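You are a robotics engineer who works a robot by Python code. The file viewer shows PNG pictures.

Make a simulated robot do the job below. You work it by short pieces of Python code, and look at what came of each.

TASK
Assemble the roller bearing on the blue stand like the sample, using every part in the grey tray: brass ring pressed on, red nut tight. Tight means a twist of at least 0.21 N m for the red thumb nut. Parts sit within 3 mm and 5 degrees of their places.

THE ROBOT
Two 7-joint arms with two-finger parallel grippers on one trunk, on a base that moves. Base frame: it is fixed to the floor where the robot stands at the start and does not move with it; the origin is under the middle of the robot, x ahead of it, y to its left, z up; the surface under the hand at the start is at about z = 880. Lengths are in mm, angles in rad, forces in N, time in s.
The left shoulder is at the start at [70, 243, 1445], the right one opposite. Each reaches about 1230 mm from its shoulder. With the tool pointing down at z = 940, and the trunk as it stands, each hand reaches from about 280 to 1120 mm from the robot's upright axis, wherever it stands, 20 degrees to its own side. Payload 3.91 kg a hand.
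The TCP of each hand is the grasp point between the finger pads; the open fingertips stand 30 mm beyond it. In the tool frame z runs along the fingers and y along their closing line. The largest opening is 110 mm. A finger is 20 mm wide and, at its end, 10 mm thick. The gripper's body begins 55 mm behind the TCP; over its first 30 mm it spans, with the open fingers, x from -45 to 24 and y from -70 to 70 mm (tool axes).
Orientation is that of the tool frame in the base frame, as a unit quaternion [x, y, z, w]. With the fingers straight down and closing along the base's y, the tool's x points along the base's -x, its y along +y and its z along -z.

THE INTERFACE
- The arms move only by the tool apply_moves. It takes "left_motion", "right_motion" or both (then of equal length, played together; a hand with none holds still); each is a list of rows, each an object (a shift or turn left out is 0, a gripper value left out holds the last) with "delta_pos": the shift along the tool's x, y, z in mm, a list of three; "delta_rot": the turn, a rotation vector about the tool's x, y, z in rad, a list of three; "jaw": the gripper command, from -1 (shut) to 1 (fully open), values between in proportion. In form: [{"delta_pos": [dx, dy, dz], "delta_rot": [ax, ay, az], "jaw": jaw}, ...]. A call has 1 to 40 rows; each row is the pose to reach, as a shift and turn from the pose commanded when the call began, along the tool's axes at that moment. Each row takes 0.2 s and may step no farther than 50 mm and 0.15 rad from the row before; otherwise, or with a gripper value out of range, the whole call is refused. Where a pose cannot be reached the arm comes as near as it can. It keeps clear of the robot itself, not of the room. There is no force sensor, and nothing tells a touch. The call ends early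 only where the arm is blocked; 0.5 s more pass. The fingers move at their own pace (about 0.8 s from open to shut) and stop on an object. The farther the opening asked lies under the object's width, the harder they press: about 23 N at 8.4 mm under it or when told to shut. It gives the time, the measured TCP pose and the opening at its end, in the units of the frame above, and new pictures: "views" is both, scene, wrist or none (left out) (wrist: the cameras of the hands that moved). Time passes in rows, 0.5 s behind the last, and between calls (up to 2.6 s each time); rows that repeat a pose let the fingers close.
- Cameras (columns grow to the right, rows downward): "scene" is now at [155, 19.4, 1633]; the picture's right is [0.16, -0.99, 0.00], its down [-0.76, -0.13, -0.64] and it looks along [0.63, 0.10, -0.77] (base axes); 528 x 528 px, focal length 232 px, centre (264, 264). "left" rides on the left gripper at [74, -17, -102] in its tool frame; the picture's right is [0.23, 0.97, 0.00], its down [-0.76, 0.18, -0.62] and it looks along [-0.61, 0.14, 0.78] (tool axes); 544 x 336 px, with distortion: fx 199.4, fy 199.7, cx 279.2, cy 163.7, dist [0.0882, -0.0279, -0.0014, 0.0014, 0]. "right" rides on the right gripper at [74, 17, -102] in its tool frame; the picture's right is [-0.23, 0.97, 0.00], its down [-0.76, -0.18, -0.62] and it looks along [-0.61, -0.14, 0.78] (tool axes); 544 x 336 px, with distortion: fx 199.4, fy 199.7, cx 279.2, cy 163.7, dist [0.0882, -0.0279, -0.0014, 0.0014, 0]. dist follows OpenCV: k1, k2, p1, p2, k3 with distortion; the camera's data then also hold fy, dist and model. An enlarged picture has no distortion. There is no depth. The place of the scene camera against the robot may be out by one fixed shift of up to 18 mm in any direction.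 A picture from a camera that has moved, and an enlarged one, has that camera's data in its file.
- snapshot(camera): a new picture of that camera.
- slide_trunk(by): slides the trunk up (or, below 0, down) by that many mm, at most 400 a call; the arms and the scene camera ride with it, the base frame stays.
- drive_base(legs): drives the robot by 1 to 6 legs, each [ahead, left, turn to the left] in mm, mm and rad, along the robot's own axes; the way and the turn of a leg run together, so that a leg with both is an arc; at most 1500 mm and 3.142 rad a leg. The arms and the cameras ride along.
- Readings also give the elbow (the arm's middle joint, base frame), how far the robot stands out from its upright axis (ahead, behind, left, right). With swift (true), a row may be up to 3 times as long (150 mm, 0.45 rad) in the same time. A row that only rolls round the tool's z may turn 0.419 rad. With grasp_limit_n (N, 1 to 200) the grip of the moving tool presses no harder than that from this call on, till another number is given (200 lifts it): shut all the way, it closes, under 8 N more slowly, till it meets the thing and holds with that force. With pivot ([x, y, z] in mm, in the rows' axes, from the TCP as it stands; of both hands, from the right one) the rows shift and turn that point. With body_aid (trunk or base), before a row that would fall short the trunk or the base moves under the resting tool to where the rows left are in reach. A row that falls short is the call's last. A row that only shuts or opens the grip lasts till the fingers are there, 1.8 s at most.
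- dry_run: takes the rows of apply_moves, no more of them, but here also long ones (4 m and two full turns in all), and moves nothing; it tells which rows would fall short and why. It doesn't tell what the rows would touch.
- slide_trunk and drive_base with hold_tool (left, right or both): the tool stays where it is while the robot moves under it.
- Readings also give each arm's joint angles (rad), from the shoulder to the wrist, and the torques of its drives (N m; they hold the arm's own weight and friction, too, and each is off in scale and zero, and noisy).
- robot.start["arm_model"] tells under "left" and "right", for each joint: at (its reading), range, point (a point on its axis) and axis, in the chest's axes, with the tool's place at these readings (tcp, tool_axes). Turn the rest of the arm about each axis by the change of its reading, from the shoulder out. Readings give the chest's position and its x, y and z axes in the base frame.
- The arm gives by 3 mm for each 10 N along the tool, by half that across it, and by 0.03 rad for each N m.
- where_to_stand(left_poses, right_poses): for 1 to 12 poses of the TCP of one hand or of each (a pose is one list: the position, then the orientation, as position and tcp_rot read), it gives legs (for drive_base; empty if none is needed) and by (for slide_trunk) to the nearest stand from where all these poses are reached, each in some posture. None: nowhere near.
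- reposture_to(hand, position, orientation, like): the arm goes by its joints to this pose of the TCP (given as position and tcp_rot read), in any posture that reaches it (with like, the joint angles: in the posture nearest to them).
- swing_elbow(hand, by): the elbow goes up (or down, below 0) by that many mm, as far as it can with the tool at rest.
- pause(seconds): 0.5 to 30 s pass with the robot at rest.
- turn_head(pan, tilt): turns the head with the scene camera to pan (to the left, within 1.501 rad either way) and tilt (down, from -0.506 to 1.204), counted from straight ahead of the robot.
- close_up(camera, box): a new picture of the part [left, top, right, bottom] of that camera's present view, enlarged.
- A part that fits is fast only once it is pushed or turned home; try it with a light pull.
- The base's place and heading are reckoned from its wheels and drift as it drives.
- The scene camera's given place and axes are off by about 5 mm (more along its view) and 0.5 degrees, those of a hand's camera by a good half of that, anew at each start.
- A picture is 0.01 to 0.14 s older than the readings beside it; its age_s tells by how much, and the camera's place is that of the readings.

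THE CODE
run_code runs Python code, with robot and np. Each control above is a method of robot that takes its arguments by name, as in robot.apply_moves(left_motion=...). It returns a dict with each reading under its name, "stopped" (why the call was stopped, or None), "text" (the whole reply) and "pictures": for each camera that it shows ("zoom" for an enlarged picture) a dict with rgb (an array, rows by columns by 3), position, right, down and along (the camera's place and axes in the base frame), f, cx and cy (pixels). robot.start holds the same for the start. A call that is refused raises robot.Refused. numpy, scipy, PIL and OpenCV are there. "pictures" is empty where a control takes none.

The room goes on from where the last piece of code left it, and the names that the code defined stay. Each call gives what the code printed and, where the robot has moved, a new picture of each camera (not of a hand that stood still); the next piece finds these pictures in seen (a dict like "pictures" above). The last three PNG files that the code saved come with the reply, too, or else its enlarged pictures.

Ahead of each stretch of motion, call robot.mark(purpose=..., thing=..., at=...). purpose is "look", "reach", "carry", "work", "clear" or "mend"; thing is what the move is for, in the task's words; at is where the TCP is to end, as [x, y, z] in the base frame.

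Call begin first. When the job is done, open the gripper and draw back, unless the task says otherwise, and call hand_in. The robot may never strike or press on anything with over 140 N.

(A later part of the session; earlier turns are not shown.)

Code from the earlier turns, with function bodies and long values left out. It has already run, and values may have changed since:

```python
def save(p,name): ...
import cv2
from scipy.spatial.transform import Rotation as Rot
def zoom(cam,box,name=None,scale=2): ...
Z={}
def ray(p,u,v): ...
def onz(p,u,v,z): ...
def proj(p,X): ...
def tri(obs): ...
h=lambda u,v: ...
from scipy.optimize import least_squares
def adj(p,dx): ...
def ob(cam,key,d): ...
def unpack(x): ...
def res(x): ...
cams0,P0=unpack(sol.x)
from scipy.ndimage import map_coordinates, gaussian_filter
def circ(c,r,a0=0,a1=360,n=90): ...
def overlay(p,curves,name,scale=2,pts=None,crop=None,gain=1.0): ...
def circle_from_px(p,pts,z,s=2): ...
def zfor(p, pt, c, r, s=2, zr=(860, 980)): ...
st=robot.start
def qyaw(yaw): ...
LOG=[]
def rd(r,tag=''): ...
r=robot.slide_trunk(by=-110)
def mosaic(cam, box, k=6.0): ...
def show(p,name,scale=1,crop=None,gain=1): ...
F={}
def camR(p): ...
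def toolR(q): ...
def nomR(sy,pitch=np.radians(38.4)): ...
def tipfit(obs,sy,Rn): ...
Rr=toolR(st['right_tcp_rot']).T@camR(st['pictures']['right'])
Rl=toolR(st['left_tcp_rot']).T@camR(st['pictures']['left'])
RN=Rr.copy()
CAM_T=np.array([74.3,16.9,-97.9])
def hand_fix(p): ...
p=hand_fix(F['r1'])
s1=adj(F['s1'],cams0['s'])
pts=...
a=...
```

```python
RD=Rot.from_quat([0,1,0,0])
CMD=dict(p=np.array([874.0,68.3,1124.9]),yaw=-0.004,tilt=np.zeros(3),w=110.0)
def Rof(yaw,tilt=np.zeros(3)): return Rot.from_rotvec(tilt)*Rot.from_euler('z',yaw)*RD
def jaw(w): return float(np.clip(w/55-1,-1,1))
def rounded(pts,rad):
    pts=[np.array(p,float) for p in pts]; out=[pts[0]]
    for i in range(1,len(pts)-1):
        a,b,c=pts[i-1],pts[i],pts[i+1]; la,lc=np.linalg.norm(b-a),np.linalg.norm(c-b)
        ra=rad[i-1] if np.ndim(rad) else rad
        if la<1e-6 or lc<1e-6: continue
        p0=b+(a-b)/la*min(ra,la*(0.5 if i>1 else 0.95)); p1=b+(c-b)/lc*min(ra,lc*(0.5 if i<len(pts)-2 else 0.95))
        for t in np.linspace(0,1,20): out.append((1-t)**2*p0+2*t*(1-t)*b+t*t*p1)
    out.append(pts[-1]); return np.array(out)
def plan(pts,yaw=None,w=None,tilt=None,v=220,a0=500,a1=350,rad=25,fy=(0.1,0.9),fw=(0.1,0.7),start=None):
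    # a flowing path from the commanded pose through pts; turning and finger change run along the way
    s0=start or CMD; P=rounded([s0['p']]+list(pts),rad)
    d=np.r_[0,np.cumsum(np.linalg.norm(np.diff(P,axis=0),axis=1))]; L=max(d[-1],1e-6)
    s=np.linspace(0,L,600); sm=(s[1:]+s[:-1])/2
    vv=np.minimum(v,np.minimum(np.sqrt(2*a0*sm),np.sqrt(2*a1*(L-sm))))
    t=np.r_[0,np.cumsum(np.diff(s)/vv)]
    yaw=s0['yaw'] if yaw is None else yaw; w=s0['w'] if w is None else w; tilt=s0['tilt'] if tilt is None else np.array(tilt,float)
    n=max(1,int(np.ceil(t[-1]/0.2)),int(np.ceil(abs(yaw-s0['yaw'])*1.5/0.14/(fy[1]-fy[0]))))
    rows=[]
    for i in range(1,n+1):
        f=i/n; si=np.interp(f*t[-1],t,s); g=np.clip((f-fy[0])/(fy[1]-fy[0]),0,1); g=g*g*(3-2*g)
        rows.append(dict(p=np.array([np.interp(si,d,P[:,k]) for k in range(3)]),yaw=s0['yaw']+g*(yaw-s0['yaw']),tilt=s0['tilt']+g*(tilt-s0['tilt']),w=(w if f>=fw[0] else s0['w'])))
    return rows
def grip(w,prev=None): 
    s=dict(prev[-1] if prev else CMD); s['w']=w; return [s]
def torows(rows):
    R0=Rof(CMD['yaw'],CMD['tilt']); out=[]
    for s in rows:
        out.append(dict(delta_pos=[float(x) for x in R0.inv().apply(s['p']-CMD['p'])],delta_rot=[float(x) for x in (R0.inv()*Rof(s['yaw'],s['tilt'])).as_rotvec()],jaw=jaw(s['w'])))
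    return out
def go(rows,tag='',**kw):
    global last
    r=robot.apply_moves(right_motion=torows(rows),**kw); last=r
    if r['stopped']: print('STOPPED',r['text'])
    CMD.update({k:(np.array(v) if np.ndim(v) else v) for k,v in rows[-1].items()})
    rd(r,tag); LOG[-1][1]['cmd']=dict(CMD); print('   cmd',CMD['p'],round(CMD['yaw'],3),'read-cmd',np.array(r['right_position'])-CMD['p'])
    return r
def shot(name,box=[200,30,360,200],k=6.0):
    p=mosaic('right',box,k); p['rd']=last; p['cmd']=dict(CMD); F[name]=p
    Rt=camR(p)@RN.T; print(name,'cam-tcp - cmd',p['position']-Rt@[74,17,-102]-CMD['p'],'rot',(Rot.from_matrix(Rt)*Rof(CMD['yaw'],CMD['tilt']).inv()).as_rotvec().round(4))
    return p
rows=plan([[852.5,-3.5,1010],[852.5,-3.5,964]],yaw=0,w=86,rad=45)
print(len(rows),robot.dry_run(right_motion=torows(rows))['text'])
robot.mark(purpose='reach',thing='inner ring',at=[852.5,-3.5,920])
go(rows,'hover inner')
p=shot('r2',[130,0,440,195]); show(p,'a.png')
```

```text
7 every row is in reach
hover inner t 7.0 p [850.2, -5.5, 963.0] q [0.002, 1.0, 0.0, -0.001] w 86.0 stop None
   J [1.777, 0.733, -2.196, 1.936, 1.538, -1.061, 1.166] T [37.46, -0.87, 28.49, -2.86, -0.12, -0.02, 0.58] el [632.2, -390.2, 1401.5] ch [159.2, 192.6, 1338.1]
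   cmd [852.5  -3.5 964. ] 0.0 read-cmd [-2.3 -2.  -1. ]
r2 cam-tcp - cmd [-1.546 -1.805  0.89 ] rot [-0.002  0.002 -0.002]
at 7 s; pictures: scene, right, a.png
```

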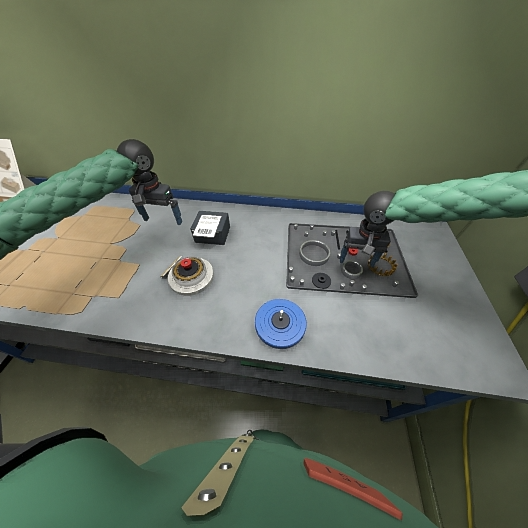

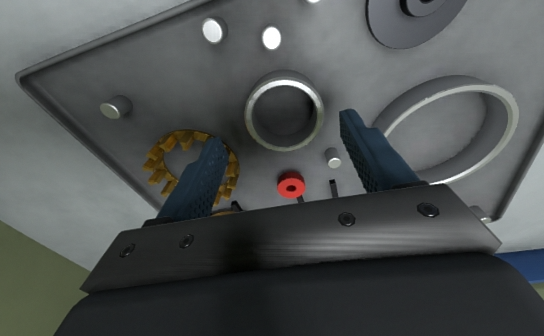

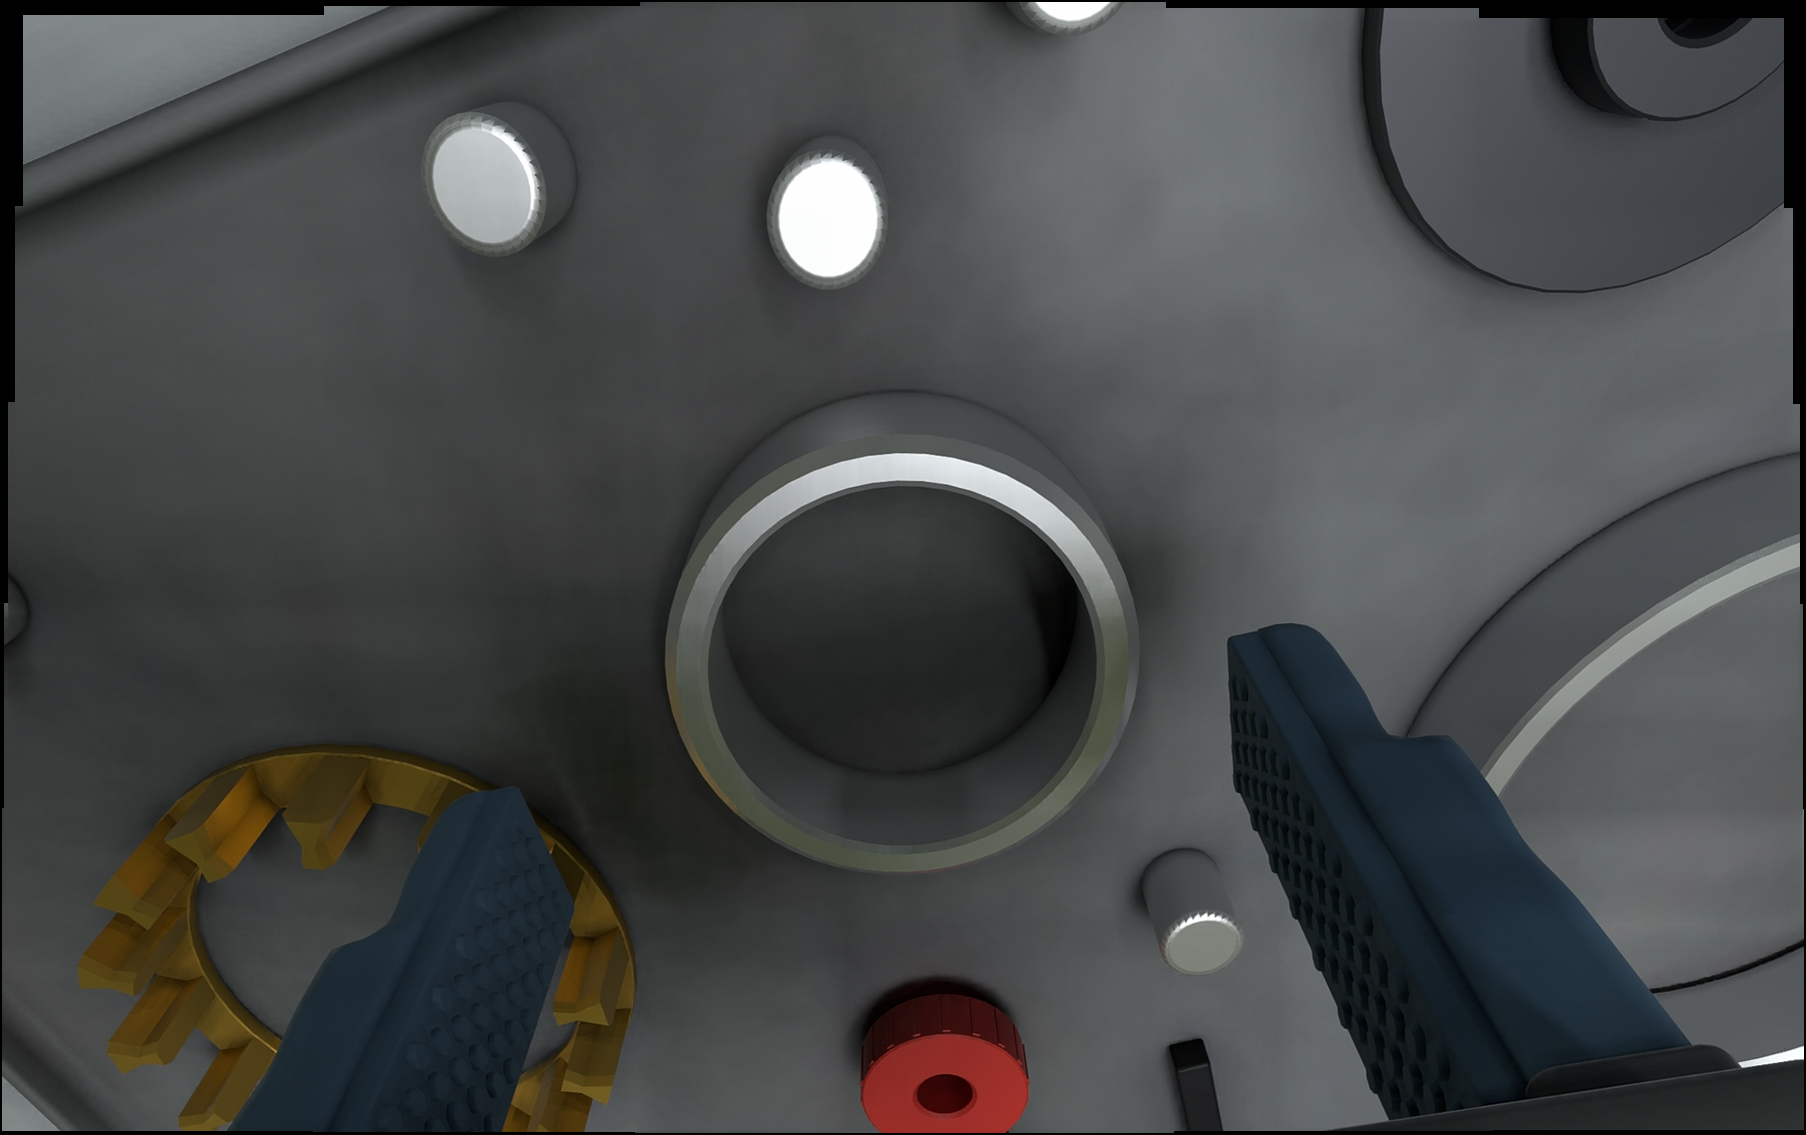

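```python
def gray(p):
    if 'g' not in p: p['g']=cv2.GaussianBlur(np.asarray(p['rgb'],np.float32),(0,0),0.7)
    return p['g']
def edges(p,X,Xout,hw=6,pol=0,thr=1.5,prox=0.0):
    # X: model points, Xout: the same shifted outward; pol>0: brighter outward. Gives sub-pixel edge points
    g=gray(p); uv=proj(p,X); uo=proj(p,Xout)
    t=np.gradient(uv,axis=0); n=np.stack([t[:,1],-t[:,0]],1); n/=np.linalg.norm(n,axis=1)[:,None]
    n*=np.sign(((uo-uv)*n).sum(1))[:,None]; tt=np.stack([-n[:,1],n[:,0]],1)
    s=np.arange(-hw-1,hw+1.01,0.25); prof=0
    for o in(-1.5,0,1.5):
        Q=uv[:,None]+s[None,:,None]*n[:,None]+o*tt[:,None]-0.5
        prof=prof+np.stack([map_coordinates(g[...,k],[Q[...,1],Q[...,0]],order=1) for k in range(3)],-1)/3
    d=(prof[:,8:]-prof[:,:-8])/2; sd=s[4:-4]
    d=np.linalg.norm(d,axis=2)/1.732 if pol==0 else d.mean(2)*pol
    out=[]
    for i in range(len(uv)):
        if not(hw+4<uv[i,0]<g.shape[1]-hw-4 and hw+4<uv[i,1]<g.shape[0]-hw-4) or prof[i].max(1).min()<1: continue
        j=np.argmax(d[i]*np.exp(-prox*(sd/hw)**2))
        if d[i,j]<thr or j<2 or j>len(sd)-3: continue
        a,b,c=d[i,j-2],d[i,j],d[i,j+2]; off=0.25*(a-c)/(a-2*b+c) if (a-2*b+c)<-1e-6 else 0
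        out.append(uv[i]+(sd[j]+np.clip(off,-.5,.5))*n[i])
    return np.array(out).reshape(-1,2)
def cedges(p,c,r,arcs=((0,360),),step=3,**kw):
    o=[]
    for a0,a1 in arcs:
        n=max(3,int((a1-a0)/step)); o.append(edges(p,circ(c,r,a0,a1,n),circ(c,r+.2,a0,a1,n),**kw))
    return np.concatenate(o)
def bp(p,uv,z):
    d=np.c_[(uv[:,0]-p['cx'])/p['f'],(uv[:,1]-p['cy'])/p['f'],np.ones(len(uv))]@np.stack([p['right'],p['down'],p['along']])
    t=(z-p['position'][2])/d[:,2]; return p['position']+d*t[:,None],t
def cres(p,uv,c,r):
    X,t=bp(p,uv,c[2]); return (np.linalg.norm(X[:,:2]-c[:2],axis=1)-r)*p['f']/t
def fitc(p,c,r,free='xyr',hws=(8,4,2.5),arcs=((0,360),),pol=0,step=3,thr=1.5):
    x=np.r_[c,r].astype(float); idx=['xyzr'.index(k) for k in free]
    for hw in hws:
        uv=cedges(p,x[:3],x[3],arcs,step,hw=hw,pol=pol,thr=thr)
        def f(y): z=x.copy(); z[idx]=y; return cres(p,uv,z[:3],z[3])
        s=least_squares(f,x[idx],loss='cauchy',f_scale=0.7); x[idx]=s.x
    keep=np.abs(s.fun)<1.2
    return x[:3].copy(),x[3],uv[keep],float(np.sqrt(np.mean(s.fun[keep]**2))),keep.mean()
def setpose(p,R,t):
    q=dict(p); gray(p); q['g']=p['g']; q['position']=np.array(t,float); q['right'],q['down'],q['along']=R.T; return q
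F['r2b']=mosaic('right',[370,65,530,195]); F['r2b']['rd']=last; F['r2b']['cmd']=dict(CMD)
p1=hand_fix(F['r1']); p2=hand_fix(F['r2']); p2b=hand_fix(F['r2b'])
E={}
def addc(fr,p,name,pts,z,pol,arcs=((0,360),),step=3):
    c,r_,_=circle_from_px(p,pts,z,1); c,r_,uv,rms,fr_=fitc(p,c,r_,hws=(4,2.5),pol=pol,arcs=arcs,step=step); E[(fr,name)]=uv; print(fr,name,c,round(r_,2),len(uv),round(rms,2),round(fr_,2)); return c,r_
addc('r1',p1,'in_o',[(607,340),(720,214),(871,375),(765,499)],903,-1)
addc('r1',p1,'in_i',[(622,335),(720,231),(857,375),(765,486)],903,1)
addc('r2',p2,'in_o',[(677,670),(905,453),(1128,660),(900,871)],903,-1)
addc('r2',p2,'in_i',[(701,670),(905,481),(1105,660),(900,854)],903,1)
co,ro=addc('r1',p1,'out_o',[(1087,485),(1320,246),(1508,430),(1270,676)],903,-1)
ci,ri=addc('r1',p1,'out_i',[(1101,485),(1320,265),(1493,430),(1270,664)],903,1)
for fr,p,n,(u,v) in [('r1',p1,13,(477,62)),('r1',p1,12,(660,82)),('r1',p1,7,(962,561)),('r1',p1,14,(160,345)),('r2',p2,13,(483,184)),('r2',p2,12,(828,218)),('r2',p2,7,(1202,946))]:
    c,r_,uv,rms,fr_=fitc(p,onz(p,u,v,901),5.5,hws=(5,3,2),pol=-1,step=8); E[(fr,'R%d'%n)]=uv; print(fr,n,c,round(r_,2),len(uv),round(rms,2),round(fr_,2))
overlay(p2b,[circ(co,ro),circ(ci,ri)],'a.png',scale=1)
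overlay(p2,[],'b.png',scale=1,pts=np.concatenate([v for k,v in E.items() if k[0]=='r2']))
```

```text
r1 in_o [852.55   -3.579 903.   ] 32.18 120 0.13 1.0
r1 in_i [852.557  -3.596 903.   ] 28.81 120 0.14 1.0
r2 in_o [854.484  -2.25  903.   ] 32.73 90 0.15 1.0
r2 in_i [854.491  -2.246 903.   ] 29.32 98 0.13 1.0
r1 out_o [912.818 126.592 903.   ] 54.37 120 0.13 1.0
r1 out_i [912.827 126.604 903.   ] 50.78 120 0.1 1.0
r1 13 [782.649 -35.803 901.   ] 5.97 35 0.45 0.92
r1 12 [794.85    1.292 901.   ] 5.91 38 0.43 0.93
r1 7 [912.708  36.541 901.   ] 5.95 40 0.38 0.98
r1 14 [ 815.5   -141.164  901.   ] 6.19 36 0.52 0.9
r2 13 [783.311 -35.827 901.   ] 5.68 35 0.33 0.95
r2 12 [795.659   1.837 901.   ] 5.73 36 0.28 0.97
r2 7 [914.361  37.619 901.   ] 6.18 33 0.52 0.85
at 7 s; pictures: a.png, b.png
```

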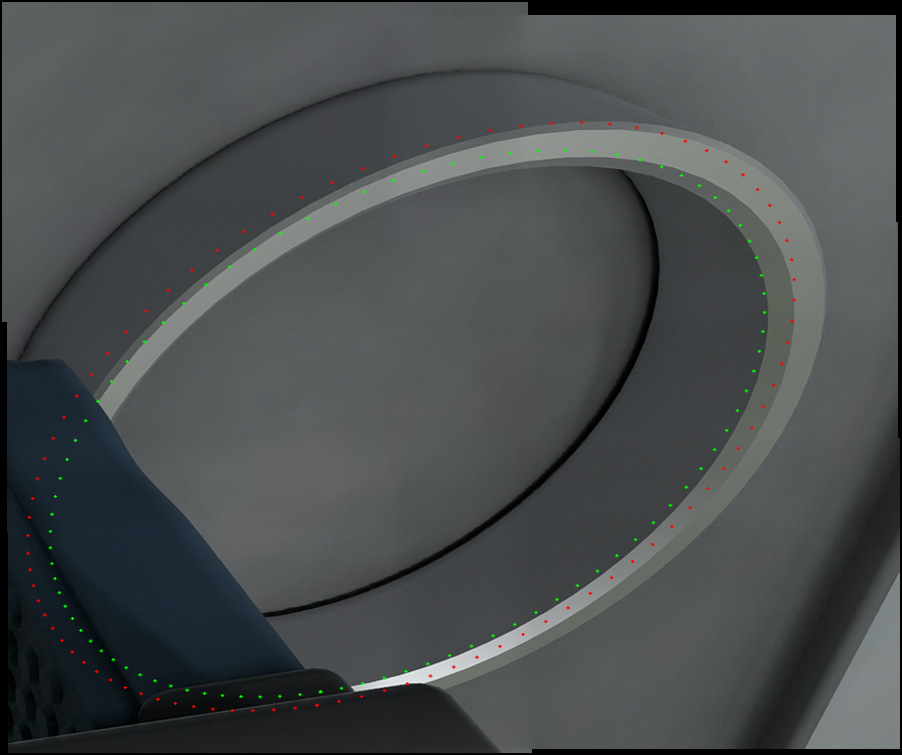

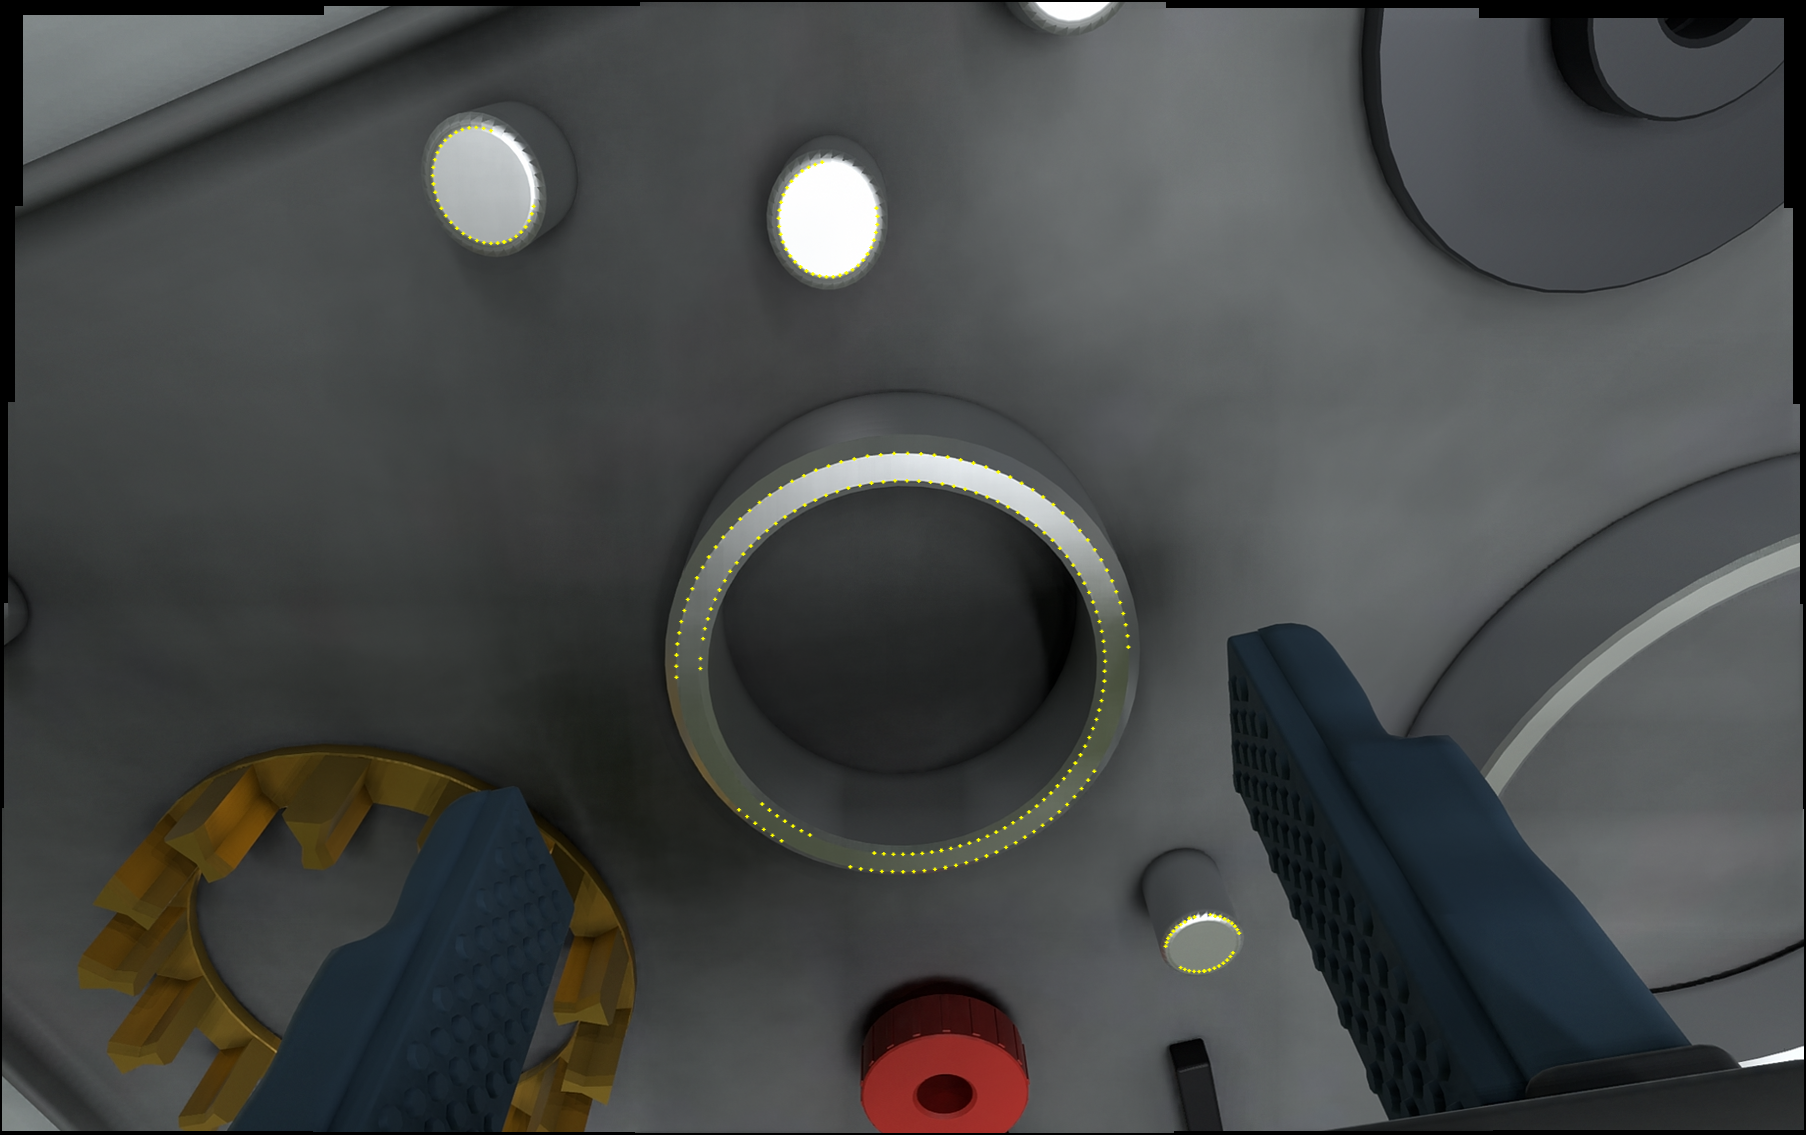

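```python
for nm,pts,arcs in [('out_o',[(100,401),(600,129),(826,290),(445,688),(300,215)],((-30,215),)),('out_i',[(112,420),(590,156),(795,300),(420,683),(300,241)],((-30,215),))]:
    addc('r2',p2b,nm,pts,908,0,arcs=arcs)
    # move the points into the pixel frame of r2
    E[('r2',nm)]=E[('r2',nm)]-[F['r2b']['cx'],F['r2b']['cy']]+[F['r2']['cx'],F['r2']['cy']]
FING=[('fL',(322,86.5),(1,-1),109.9),('fL',(385.5,205.5),(-1,-1),109.9),('fR',(177,74),(1,1),109.9),('fR',(175.5,220.5),(-1,1),109.9),
      ('r2',(518,785),(1,-1),86),('r2',(575,907),(-1,-1),86),('r2',(1228,637),(1,1),86),('r2',(1234,789),(-1,1),86)]
class Par:
    def __init__(s): s.ix={};s.x=[];s.pr=[]
    def add(s,n,v,sig=None):
        v=np.atleast_1d(np.array(v,float)); s.ix[n]=slice(len(s.x),len(s.x)+len(v)); s.x+=list(v)
        s.pr+=list(np.broadcast_to(1e4 if sig is None else sig,v.shape))
    def solve(s,f,**kw):
        x0=np.array(s.x);sg=np.array(s.pr)
        so=least_squares(lambda x:np.r_[f({k:x[i] for k,i in s.ix.items()}),(x-x0)/sg],x0,x_scale='jac',**kw)
        sd=np.sqrt(np.diag(np.linalg.inv(so.jac.T@so.jac)))
        return {k:so.x[i] for k,i in s.ix.items()},{k:sd[i] for k,i in s.ix.items()},so
def tool_given(p):
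    Rt=camR(p)@RN.T; return Rt,np.array(p['position'])-Rt@[74,17,-102]
def cam_of(p,Rt,pt,ct,cr): return setpose(p,Rt@Rot.from_rotvec(cr).as_matrix()@RN,pt+Rt@ct)
P=Par(); P.add('ct',[74,17,-102],3); P.add('cr',[0,0,0],0.005); P.add('hwid',9.6,0.4); P.add('gap',0,0.5)
for fr in('r1','r2'): P.add(fr+'t',[0,0,0],0.7); P.add(fr+'r',[0,0,0],0.002)
P.add('zring',908);P.add('zrol',905);P.add('in',[852.5,-3.5]);P.add('out',[912,126]);P.add('rin',[31.7,28.4]);P.add('rout',[53.5,50]);P.add('rrol',5.8)
for n in(7,12,13,14): P.add('R%d'%n,P0[n][:2])
def frame(v,fr):
    Rt,pt=tool_given(F[fr]); return cam_of(F[fr],Rot.from_rotvec(v[fr+'r']).as_matrix()@Rt,pt+v[fr+'t'],v['ct'],v['cr'])
def fing_res(v):
    o=[]
    for key,uv,(sx,sy),w in FING:
        p=cam_of(F[key] if key in F else Z[key],np.eye(3),np.zeros(3),v['ct'],v['cr'])
        o+=list((proj(p,np.array([sx*v['hwid'][0],sy*(w+v['gap'][0])/2,30]))[0]-uv)/1.0)
    return o
def f(v):
    o=fing_res(v); cams={fr:frame(v,fr) for fr in('r1','r2')}
    for (fr,n),uv in E.items():
        if n[0]=='R': c,r_,sg=np.r_[v[n],v['zrol']],v['rrol'][0],2.0
        else: a,b=n.split('_'); c,r_,sg=np.r_[v[a],v['zring']],v['r'+a][0 if b=='o' else 1],0.5
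        o+=list(cres(cams[fr],uv,c,r_)/sg)
    return np.array(o)
V,SD,so=P.solve(f)
for k in V: print(k,V[k].round(4),SD[k].round(4))
print(np.round(fing_res(V),1), so.cost)
```

```text
r2 out_o [911.434 126.71  908.   ] 53.74 63 0.2 0.98
r2 out_i [911.448 126.694 908.   ] 50.24 66 0.18 0.96
ct [ 74.403  16.514 -98.226] [0.36  0.277 0.538]
cr [ 0.     0.002 -0.006] [0.001 0.001 0.001]
hwid [9.75] [0.063]
gap [0.309] [0.4]
r1t [-0.02   0.047 -0.019] [0.512 0.541 0.668]
r1r [ 0.002 -0.     0.001] [0.001 0.001 0.001]
r2t [ 0.02  -0.047  0.019] [0.512 0.541 0.668]
r2r [-0.001  0.    -0.001] [0.001 0.001 0.001]
zring [908.669] [1.498]
zrol [903.864] [1.538]
in [851.586  -1.819] [0.692 0.583]
out [909.988 126.531] [0.923 0.679]
rin [31.61  28.308] [0.177 0.159]
rout [53.428 49.92 ] [0.3  0.28]
rrol [5.793] [0.04]
R7 [911.511  37.49 ] [0.928 0.524]
R12 [794.972   1.791] [0.597 0.592]
R13 [783.039 -35.221] [0.605 0.716]
R14 [ 816.191 -139.075] [0.696 1.189]
[-0.9 -0.6  0.1  1.1  0.5  0.2 -0.1  2.8 -0.3 -0.6  1.4  0.9 -0.6  1.5 -0.  -5.3] 112.6898223197659
at 7 s; pictures: none, as the robot has not moved
```

```python
c2=frame(V,'r2'); c1=frame(V,'r1'); c2b=setpose(F['r2b'],camR(c2),c2['position'])
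def rz(p,cxy,pts):
    # radius and height of a circle about a known upright axis, from hand-picked points
    s=least_squares(lambda x:cres(p,np.array(pts,float),np.r_[cxy,x[0]],x[1]),[900,30.]); return s.x
def rzfit(p,cxy,pts,arcs,name,pol=0,hws=(3,2),thr=0.8):
    z,r_=rz(p,cxy,pts); c,r_,uv,rms,k=fitc(p,np.r_[cxy,z],r_,free='zr',hws=hws,arcs=arcs,pol=pol,thr=thr); print(name,'z %.2f r %.2f'%(c[2],r_),len(uv),round(rms,2)); return c,r_
zt=V['zring'][0]; print('top',zt)
a=rzfit(c2,V['in'],[(903,435),(666,670),(1139,660)],((70,290),),'inner: outer chamfer foot')
b=rzfit(c2,V['in'],[(903,487),(709,670),(1097,660),(900,845)],((0,360),),'inner: bore chamfer foot')
d=rzfit(c2,V['in'],[(903,391),(760,451),(1040,450)],((130,230),),'inner: outer bottom')
e=rzfit(c2,V['in'],[(903,773),(745,690),(1060,672)],((-70,70),),'inner: bore bottom')
a2=rzfit(c2b,V['out'],[(590,166),(768,320),(500,637),(300,248)],((-20,200),),'outer: bore chamfer foot')
b2=rzfit(c2b,V['out'],[(590,122),(300,206),(150,335)],((100,215),),'outer: outer chamfer foot')
d2=rzfit(c2b,V['out'],[(480,69),(200,168),(30,342)],((160,250),),'outer: outer bottom')
e2=rzfit(c2b,V['out'],[(659,260),(500,504),(300,610)],((0,130),),'outer: bore bottom')
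overlay(c2,[circ(*x) for x in(a,b,d,e)],'a.png',scale=2,crop=(1250,700,2350,1800))
overlay(c2b,[circ(*x,n=150) for x in(a2,b2,d2,e2)],'b.png',scale=1.5)
r7=np.r_[V['R7'],V['zrol']]
overlay(c2,[circ(r7,5.8,n=30),circ(r7-[0,0,1],6.9,n=30),circ(r7-[0,0,19],6.9,n=30),circ(r7-[0,0,20],6.9,n=30)],'c.png',scale=5,crop=(5550,4150,6350,4950),gain=1.5)
```

```text
top 908.6686704749136
inner: outer chamfer foot z 906.90 r 33.40 73 0.2
inner: bore chamfer foot z 907.67 r 27.31 120 0.15
inner: outer bottom z 885.02 r 32.93 30 0.36
inner: bore bottom z 885.97 r 27.35 43 0.29
outer: bore chamfer foot z 906.86 r 48.14 62 0.22
outer: outer chamfer foot z 907.86 r 54.21 38 0.3
outer: outer bottom z 885.93 r 54.42 4 0.19
outer: bore bottom z 885.03 r 48.21 42 0.3
at 7 s; pictures: a.png, b.png, c.png
```

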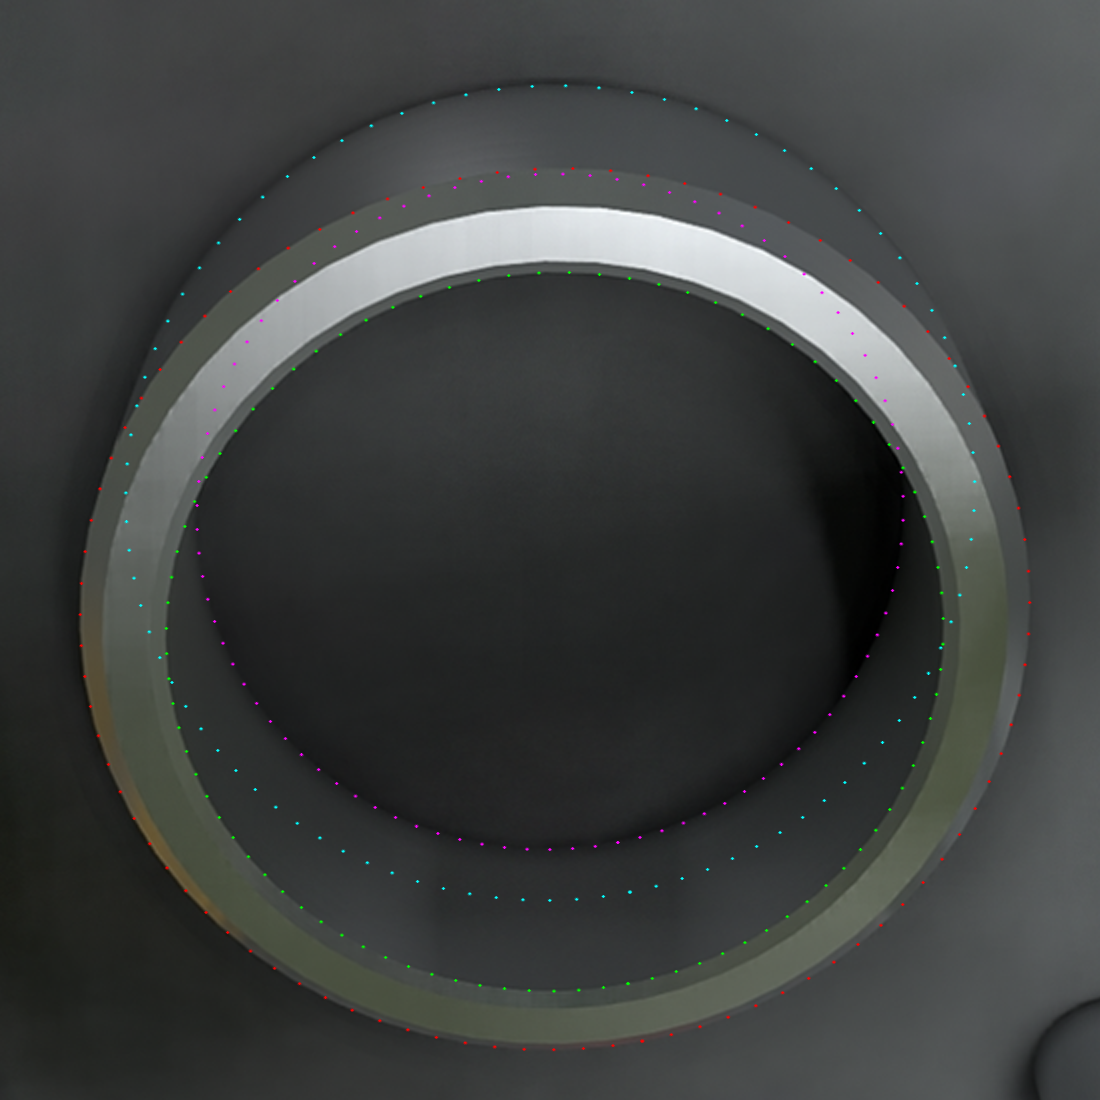

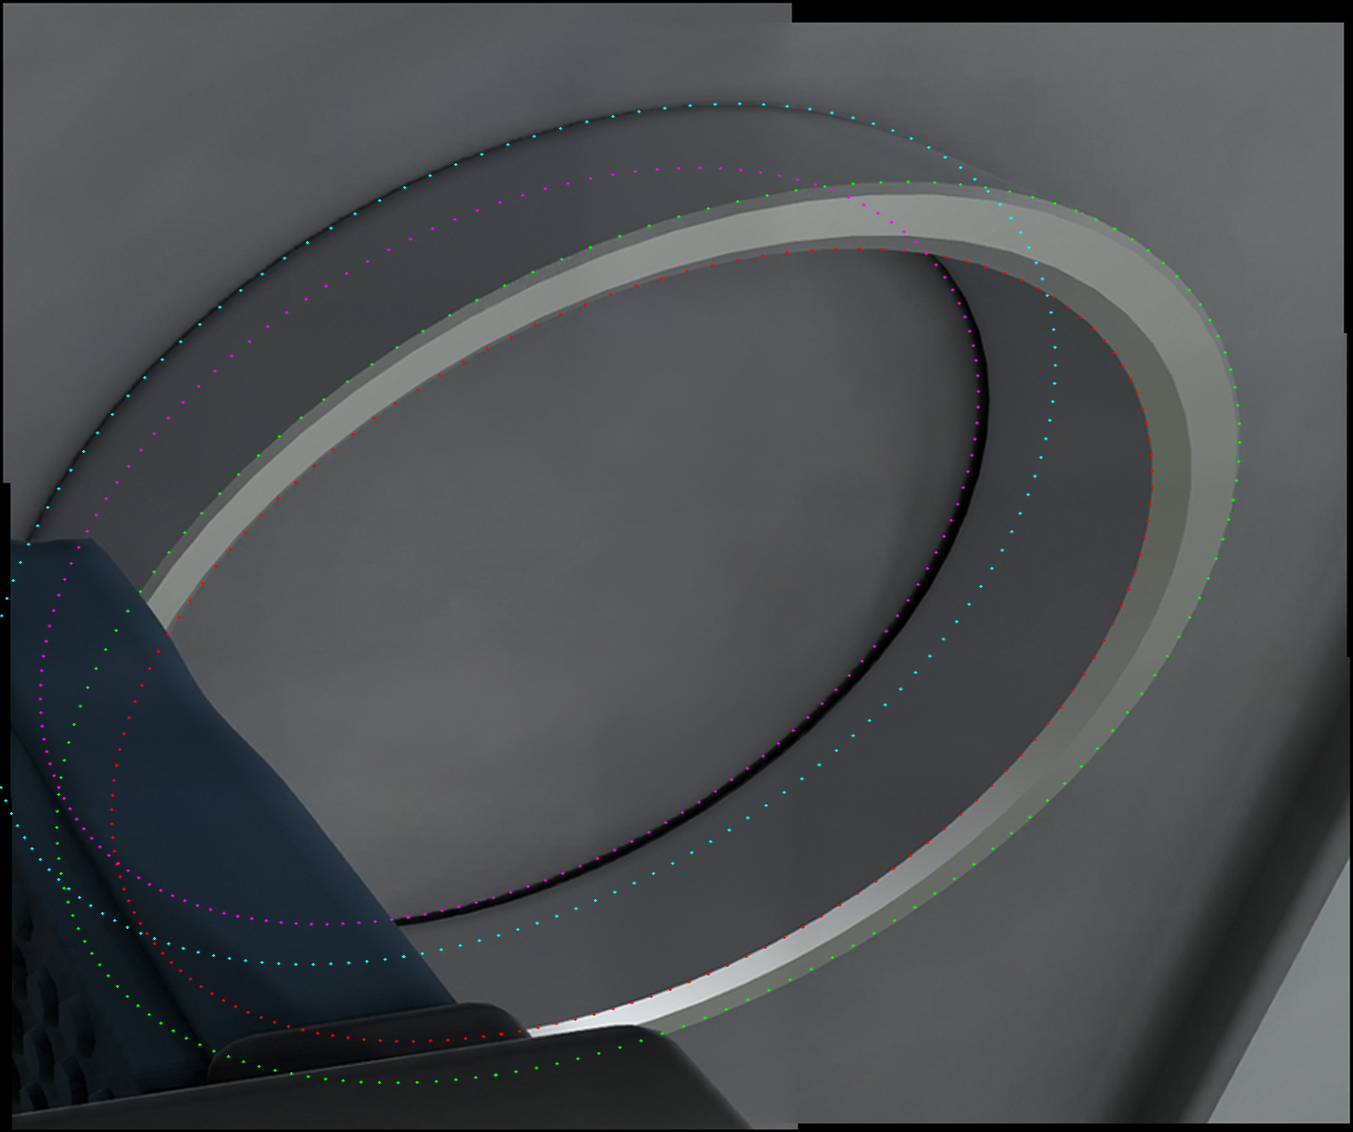

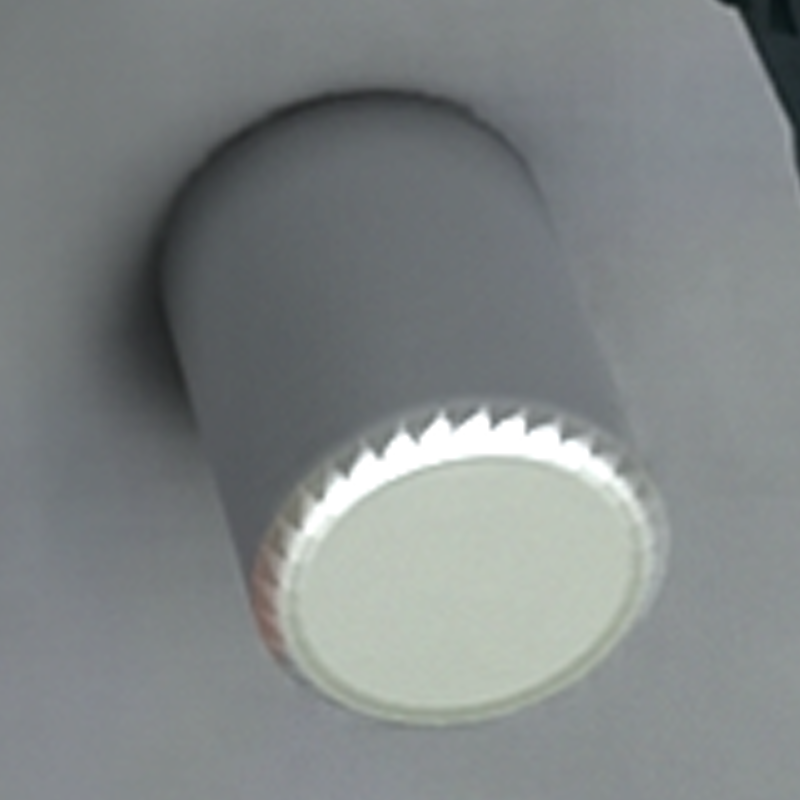

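```python
SP={1:(127,102),2:(283,105),3:(231,171),4:(407,162),5:(490,161),6:(672,198),7:(551,380),8:(82,514),9:(96,606),10:(187,633),11:(583,672),12:(672,643),13:(790,688),14:(1097,651)}
HP={2:(1378,897),3:(1436,770),4:(1212,858),5:(1114,893),6:(898,907)}
zr=V['zrol'][0]
ROL={n:V['R%d'%n].copy() for n in(7,12,13,14)}
for n,uv in HP.items(): ROL[n]=onz(c1,*uv,zr)[:2]
def f(v):
    s=adj(F['s1'],v['s']); return np.concatenate([(proj(s,np.r_[ROL[n],zr])[0]-np.array(SP[n])/1.6)/1.0 for n in ROL])
P=Par(); P.add('s',cams0['s'],[5,5,5,.005,.005,.005]); v,sd,so=P.solve(f); SC=v['s']; print(SC,f(v).round(1))
s1=adj(F['s1'],SC); s1b=adj(F['s1b'],SC)
for n in SP:
    X=onz(s1,SP[n][0]/1.6,SP[n][1]/1.6,zr)[:2]
    if n not in ROL: ROL[n]=X
    print(n,ROL[n],X-ROL[n])
for z in (901,903,905):
    c,r_,e=circle_from_px(s1b,[(282,505),(778,520),(522,278),(538,738)],z); print(z,c,r_, zfor(s1b,(538,838),c,75), 'hub',[circle_from_px(s1b,[(424,490),(638,495),(500,391),(535,582)],zz) for zz in(z+6,z+8)],'stud',[onz(s1b,543/2,385/2,zz)[:2] for zz in (z+52,z+56)])
```

```text
[16.085  5.401 -2.765  0.001  0.006  0.003] [ 0.1 -0.2  0.6  0.8 -0.2  0.  -0.5 -0.7  0.1 -0.4 -0.4 -0.1  0.5  0.4  0.4 -0.  -0.4  0.2]
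1 [1042.087  205.892] [0. 0.]
2 [1051.322  141.441] [-0.382  0.035]
3 [1006.713  161.214] [-0.006 -0.292]
4 [1023.591   90.168] [0.36  0.259]
5 [1030.176   56.821] [-0.034  0.226]
6 [1019.718  -14.195] [ 0.212 -0.29 ]
7 [911.512  37.49 ] [-0.151  0.019]
8 [818.413 204.369] [0. 0.]
9 [778.765 195.944] [0. 0.]
10 [772.5   164.422] [0. 0.]
11 [778.322  32.398] [0. 0.]
12 [794.972   1.791] [0.506 0.26 ]
13 [783.039 -35.221] [ 0.081 -0.16 ]
14 [ 816.191 -139.075] [-0.387 -0.242]
901 [620.957 216.307 901.   ] 59.59746750160508 [475.08, 880.49] hub [(array([621.194, 216.3  , 907.   ]), np.float64(25.379518083168584), np.float64(0.2711353501833358)), (array([620.197, 216.294, 909.   ]), np.float64(25.296785940004263), np.float64(0.27025150326404557))] stud [array([622.591, 216.312]), array([620.426, 216.3  ])]
903 [619.971 216.302 903.   ] 59.40507320084404 [477.78, 883.24] hub [(array([620.197, 216.294, 909.   ]), np.float64(25.296785940004263), np.float64(0.27025150326404557)), (array([619.2  , 216.289, 911.   ]), np.float64(25.21405379682885), np.float64(0.26936765636370197))] stud [array([621.509, 216.306]), array([619.344, 216.294])]
905 [618.984 216.296 905.   ] 59.212678900073314 [480.47, 885.99] hub [(array([619.2  , 216.289, 911.   ]), np.float64(25.21405379682885), np.float64(0.26936765636370197)), (array([618.203, 216.284, 913.   ]), np.float64(25.131321653659743), np.float64(0.26848380945124717))] stud [array([620.426, 216.3  ]), array([618.261, 216.289])]
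at 7 s; pictures: none, as the robot has not moved
```

```python
OFF=np.array([-1.5,-1.85,0.9])   # true tool place minus commanded
CT,CR=V['ct'].copy(),V['cr'].copy()
g=np.array([851.6,-1.8,924.7])-OFF
robot.mark(purpose='reach',thing='inner ring',at=list(g))
rows=plan([g],a0=350,a1=200); rows+=grip(86,rows); rows+=grip(55,rows)
go(rows,'grip inner')
if 62<last['right_width']<68:
    hv=np.array([620.5,216.3,962])-OFF
    robot.mark(purpose='carry',thing='inner ring',at=[620.5,216.3,942])
    rows=plan([g+[0,0,55],[hv[0]+70,hv[1]-65,1016],[hv[0],hv[1],1016],hv],rad=[30,40,22],a0=350,a1=250)
    print(len(rows)); go(rows,'hover stand')
    p=shot('r3',[180,20,400,200]); show(p,'a.png')
```

```text
grip inner t 8.6 p [852.7, -0.0, 924.1] q [0.002, 1.0, -0.001, -0.002] w 66.3 stop None
   J [1.672, 0.726, -2.142, 1.899, 1.47, -1.07, 1.178] T [38.32, -0.62, 26.48, -4.76, -0.13, -0.06, 0.47] el [636.2, -392.0, 1362.3] ch [157.4, 191.9, 1338.7]
   cmd [853.1    0.05 923.8 ] 0.0 read-cmd [-0.4  -0.05  0.3 ]
13
hover stand t 11.6 p [620.9, 218.9, 963.6] q [0.002, 1.0, -0.001, -0.002] w 66.4 stop None
   J [1.653, 0.386, -2.068, 2.264, 1.316, -1.168, 1.913] T [36.65, 1.95, 26.29, -0.25, -0.27, 0.25, 0.47] el [728.9, -228.6, 1362.9] ch [156.5, 195.3, 1337.8]
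   cmd [622.   218.15 961.1 ] 0.0 read-cmd [-1.1   0.75  2.5 ]
r3 cam-tcp - cmd [ 0.061 -0.199  2.593] rot [-0.004  0.004 -0.003]
at 12 s; pictures: scene, right, a.png
```

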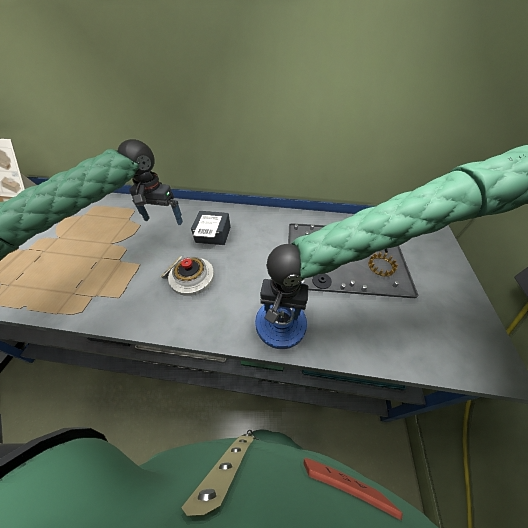

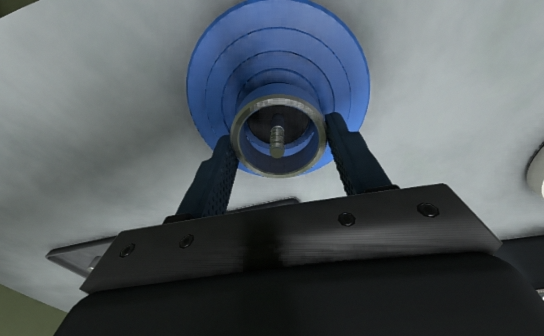

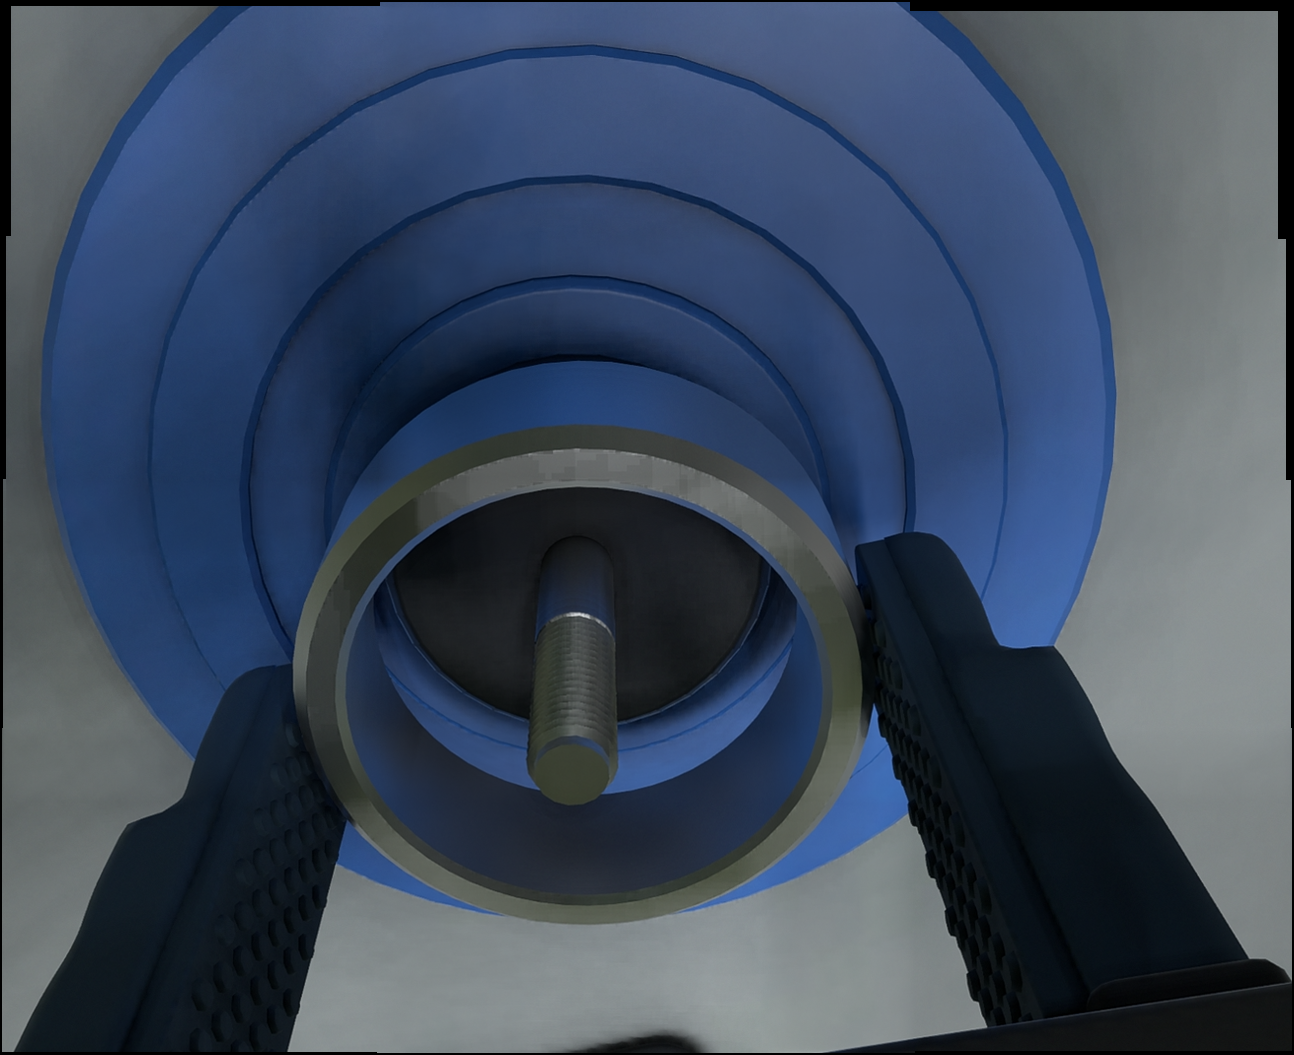

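```python
def hand(p,dt=np.zeros(3),dr=np.zeros(3)):
    Rt,pt=tool_given(p); return cam_of(p,Rot.from_rotvec(dr).as_matrix()@Rt,pt+dt,CT,CR)
c3=hand(F['r3']); print(c3['position'],tool_given(F['r3'])[1])
E3={}
def pick(key,p,pts,z,arcs,pol=0,hws=(3,2),s=1,thr=1.0):
    c,r_,_=circle_from_px(p,pts,z,s); c,r_,uv,rms,k=fitc(p,c,r_,hws=hws,pol=pol,arcs=arcs,thr=thr); E3[key]=uv; print(key,c,round(r_,2),len(uv),round(rms,2),round(k,2)); return c,r_
cur=[]
cur.append(pick(('r3','sil'),c3,[(41,410),(1116,400),(220,7),(185,748),(1057,645)],899,((95,150),(215,275),(-20,20))))
cur.append(pick(('r3','top'),c3,[(50,410),(1103,400),(252,8),(1047,645),(1015,128)],900.5,((95,150),(215,260))))
cur.append(pick(('r3','l1'),c3,[(585,54),(153,440),(1003,440),(290,162),(885,181)],902,((100,260),)))
cur.append(pick(('r3','l2'),c3,[(585,176),(241,490),(905,490),(320,286),(810,268)],902,((110,250),)))
cur.append(pick(('r3','l3'),c3,[(580,289),(334,500),(817,480),(400,352),(760,352)],902,((115,250),)))
cur.append(pick(('r3','stud'),c3,[(537,778),(610,775),(573,747),(573,804)],958,((0,360),)))
cur.append(pick(('r3','hub'),c3,[(392,575),(763,572),(470,697),(680,697),(420,645)],908,((-80,-15),(15,80))))
overlay(c3,[circ(*x,n=120) for x in cur],'a.png',scale=1,gain=1.3)
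cs=[]
cs.append(pick(('s','sil'),s1b,[(218,510),(841,520),(540,812),(300,725),(770,730)],899,((70,290),),s=2))
cs.append(pick(('s','top'),s1b,[(225,510),(834,520),(540,800),(520,236)],900.5,((0,360),),s=2,hws=(2,1.5)))
cs.append(pick(('s','stud'),s1b,[(526,385),(560,385),(543,370),(543,400)],958,((0,360),),s=2,hws=(2,1.5)))
overlay(s1b,[circ(*x,n=120) for x in cs],'b.png',scale=2)
def fitring(p,c,rs,arcs,hws=(6,3,2),free_tilt=True):
    # two concentric edges of a ring's flat top: gives centre and lean
    x=np.r_[c,0,0].astype(float)
    for hw in hws:
        R=Rot.from_rotvec([x[3],x[4],0]).as_matrix(); q=setpose(p,R.T@camR(p),R.T@(p['position']-x[:3]))
        uvs=[cedges(q,np.zeros(3),r_,arcs,hw=hw,thr=1.0,prox=1.0) for r_ in rs]
        def f(y):
            R=Rot.from_rotvec([y[3],y[4],0]).as_matrix(); q=setpose(p,R.T@camR(p),R.T@(p['position']-y[:3]))
            return np.concatenate([cres(q,uv,np.zeros(3),r_) for uv,r_ in zip(uvs,rs)]+[y[3:]*(1 if free_tilt else 1e4)])
        s=least_squares(f,x,loss='cauchy',f_scale=0.5,x_scale=[1,1,1,.01,.01]); x=s.x
    R=Rot.from_rotvec([x[3],x[4],0]).as_matrix()
    return x,[circ(np.zeros(3),r_)@R.T+x[:3] for r_ in rs],float(np.median(np.abs(s.fun))),len(s.fun)
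RIN=V['rin'].copy(); ROUT=V['rout'].copy()
for z in(945,947,949): print(circle_from_px(c3,[(585,449),(307,690),(862,690),(590,923)],z,1))
```

```text
[ 548.082  235.099 1062.13 ] [622.061 217.951 963.693]
('r3', 'sil') [619.427 216.754 899.   ] 75.13 39 0.38 0.95
('r3', 'top') [619.677 216.695 900.5  ] 73.37 29 0.37 1.0
('r3', 'l1') [619.96  216.623 902.   ] 59.68 52 0.43 0.98
('r3', 'l2') [619.951 216.612 902.   ] 47.76 46 0.37 1.0
('r3', 'l3') [620.518 217.263 902.   ] 35.93 21 0.33 1.0
('r3', 'stud') [619.665 216.633 958.   ] 3.96 106 0.27 0.96
('r3', 'hub') [619.044 216.838 908.   ] 26.81 29 0.41 0.97
('s', 'sil') [619.925 216.346 899.   ] 74.79 73 0.15 1.0
('s', 'top') [620.754 216.391 900.5  ] 73.27 106 0.44 1.0
('s', 'stud') [620.006 216.377 958.   ] 3.95 120 0.09 1.0
(array([621.241, 217.538, 945.   ]), np.float64(31.81125067233724), np.float64(0.0028399807508918684))
(array([619.992, 217.838, 947.   ]), np.float64(31.268071733652953), np.float64(0.0027914879027761685))
(array([618.742, 218.138, 949.   ]), np.float64(30.724892794986676), np.float64(0.0027429950784849666))
at 12 s; pictures: a.png, b.png
```

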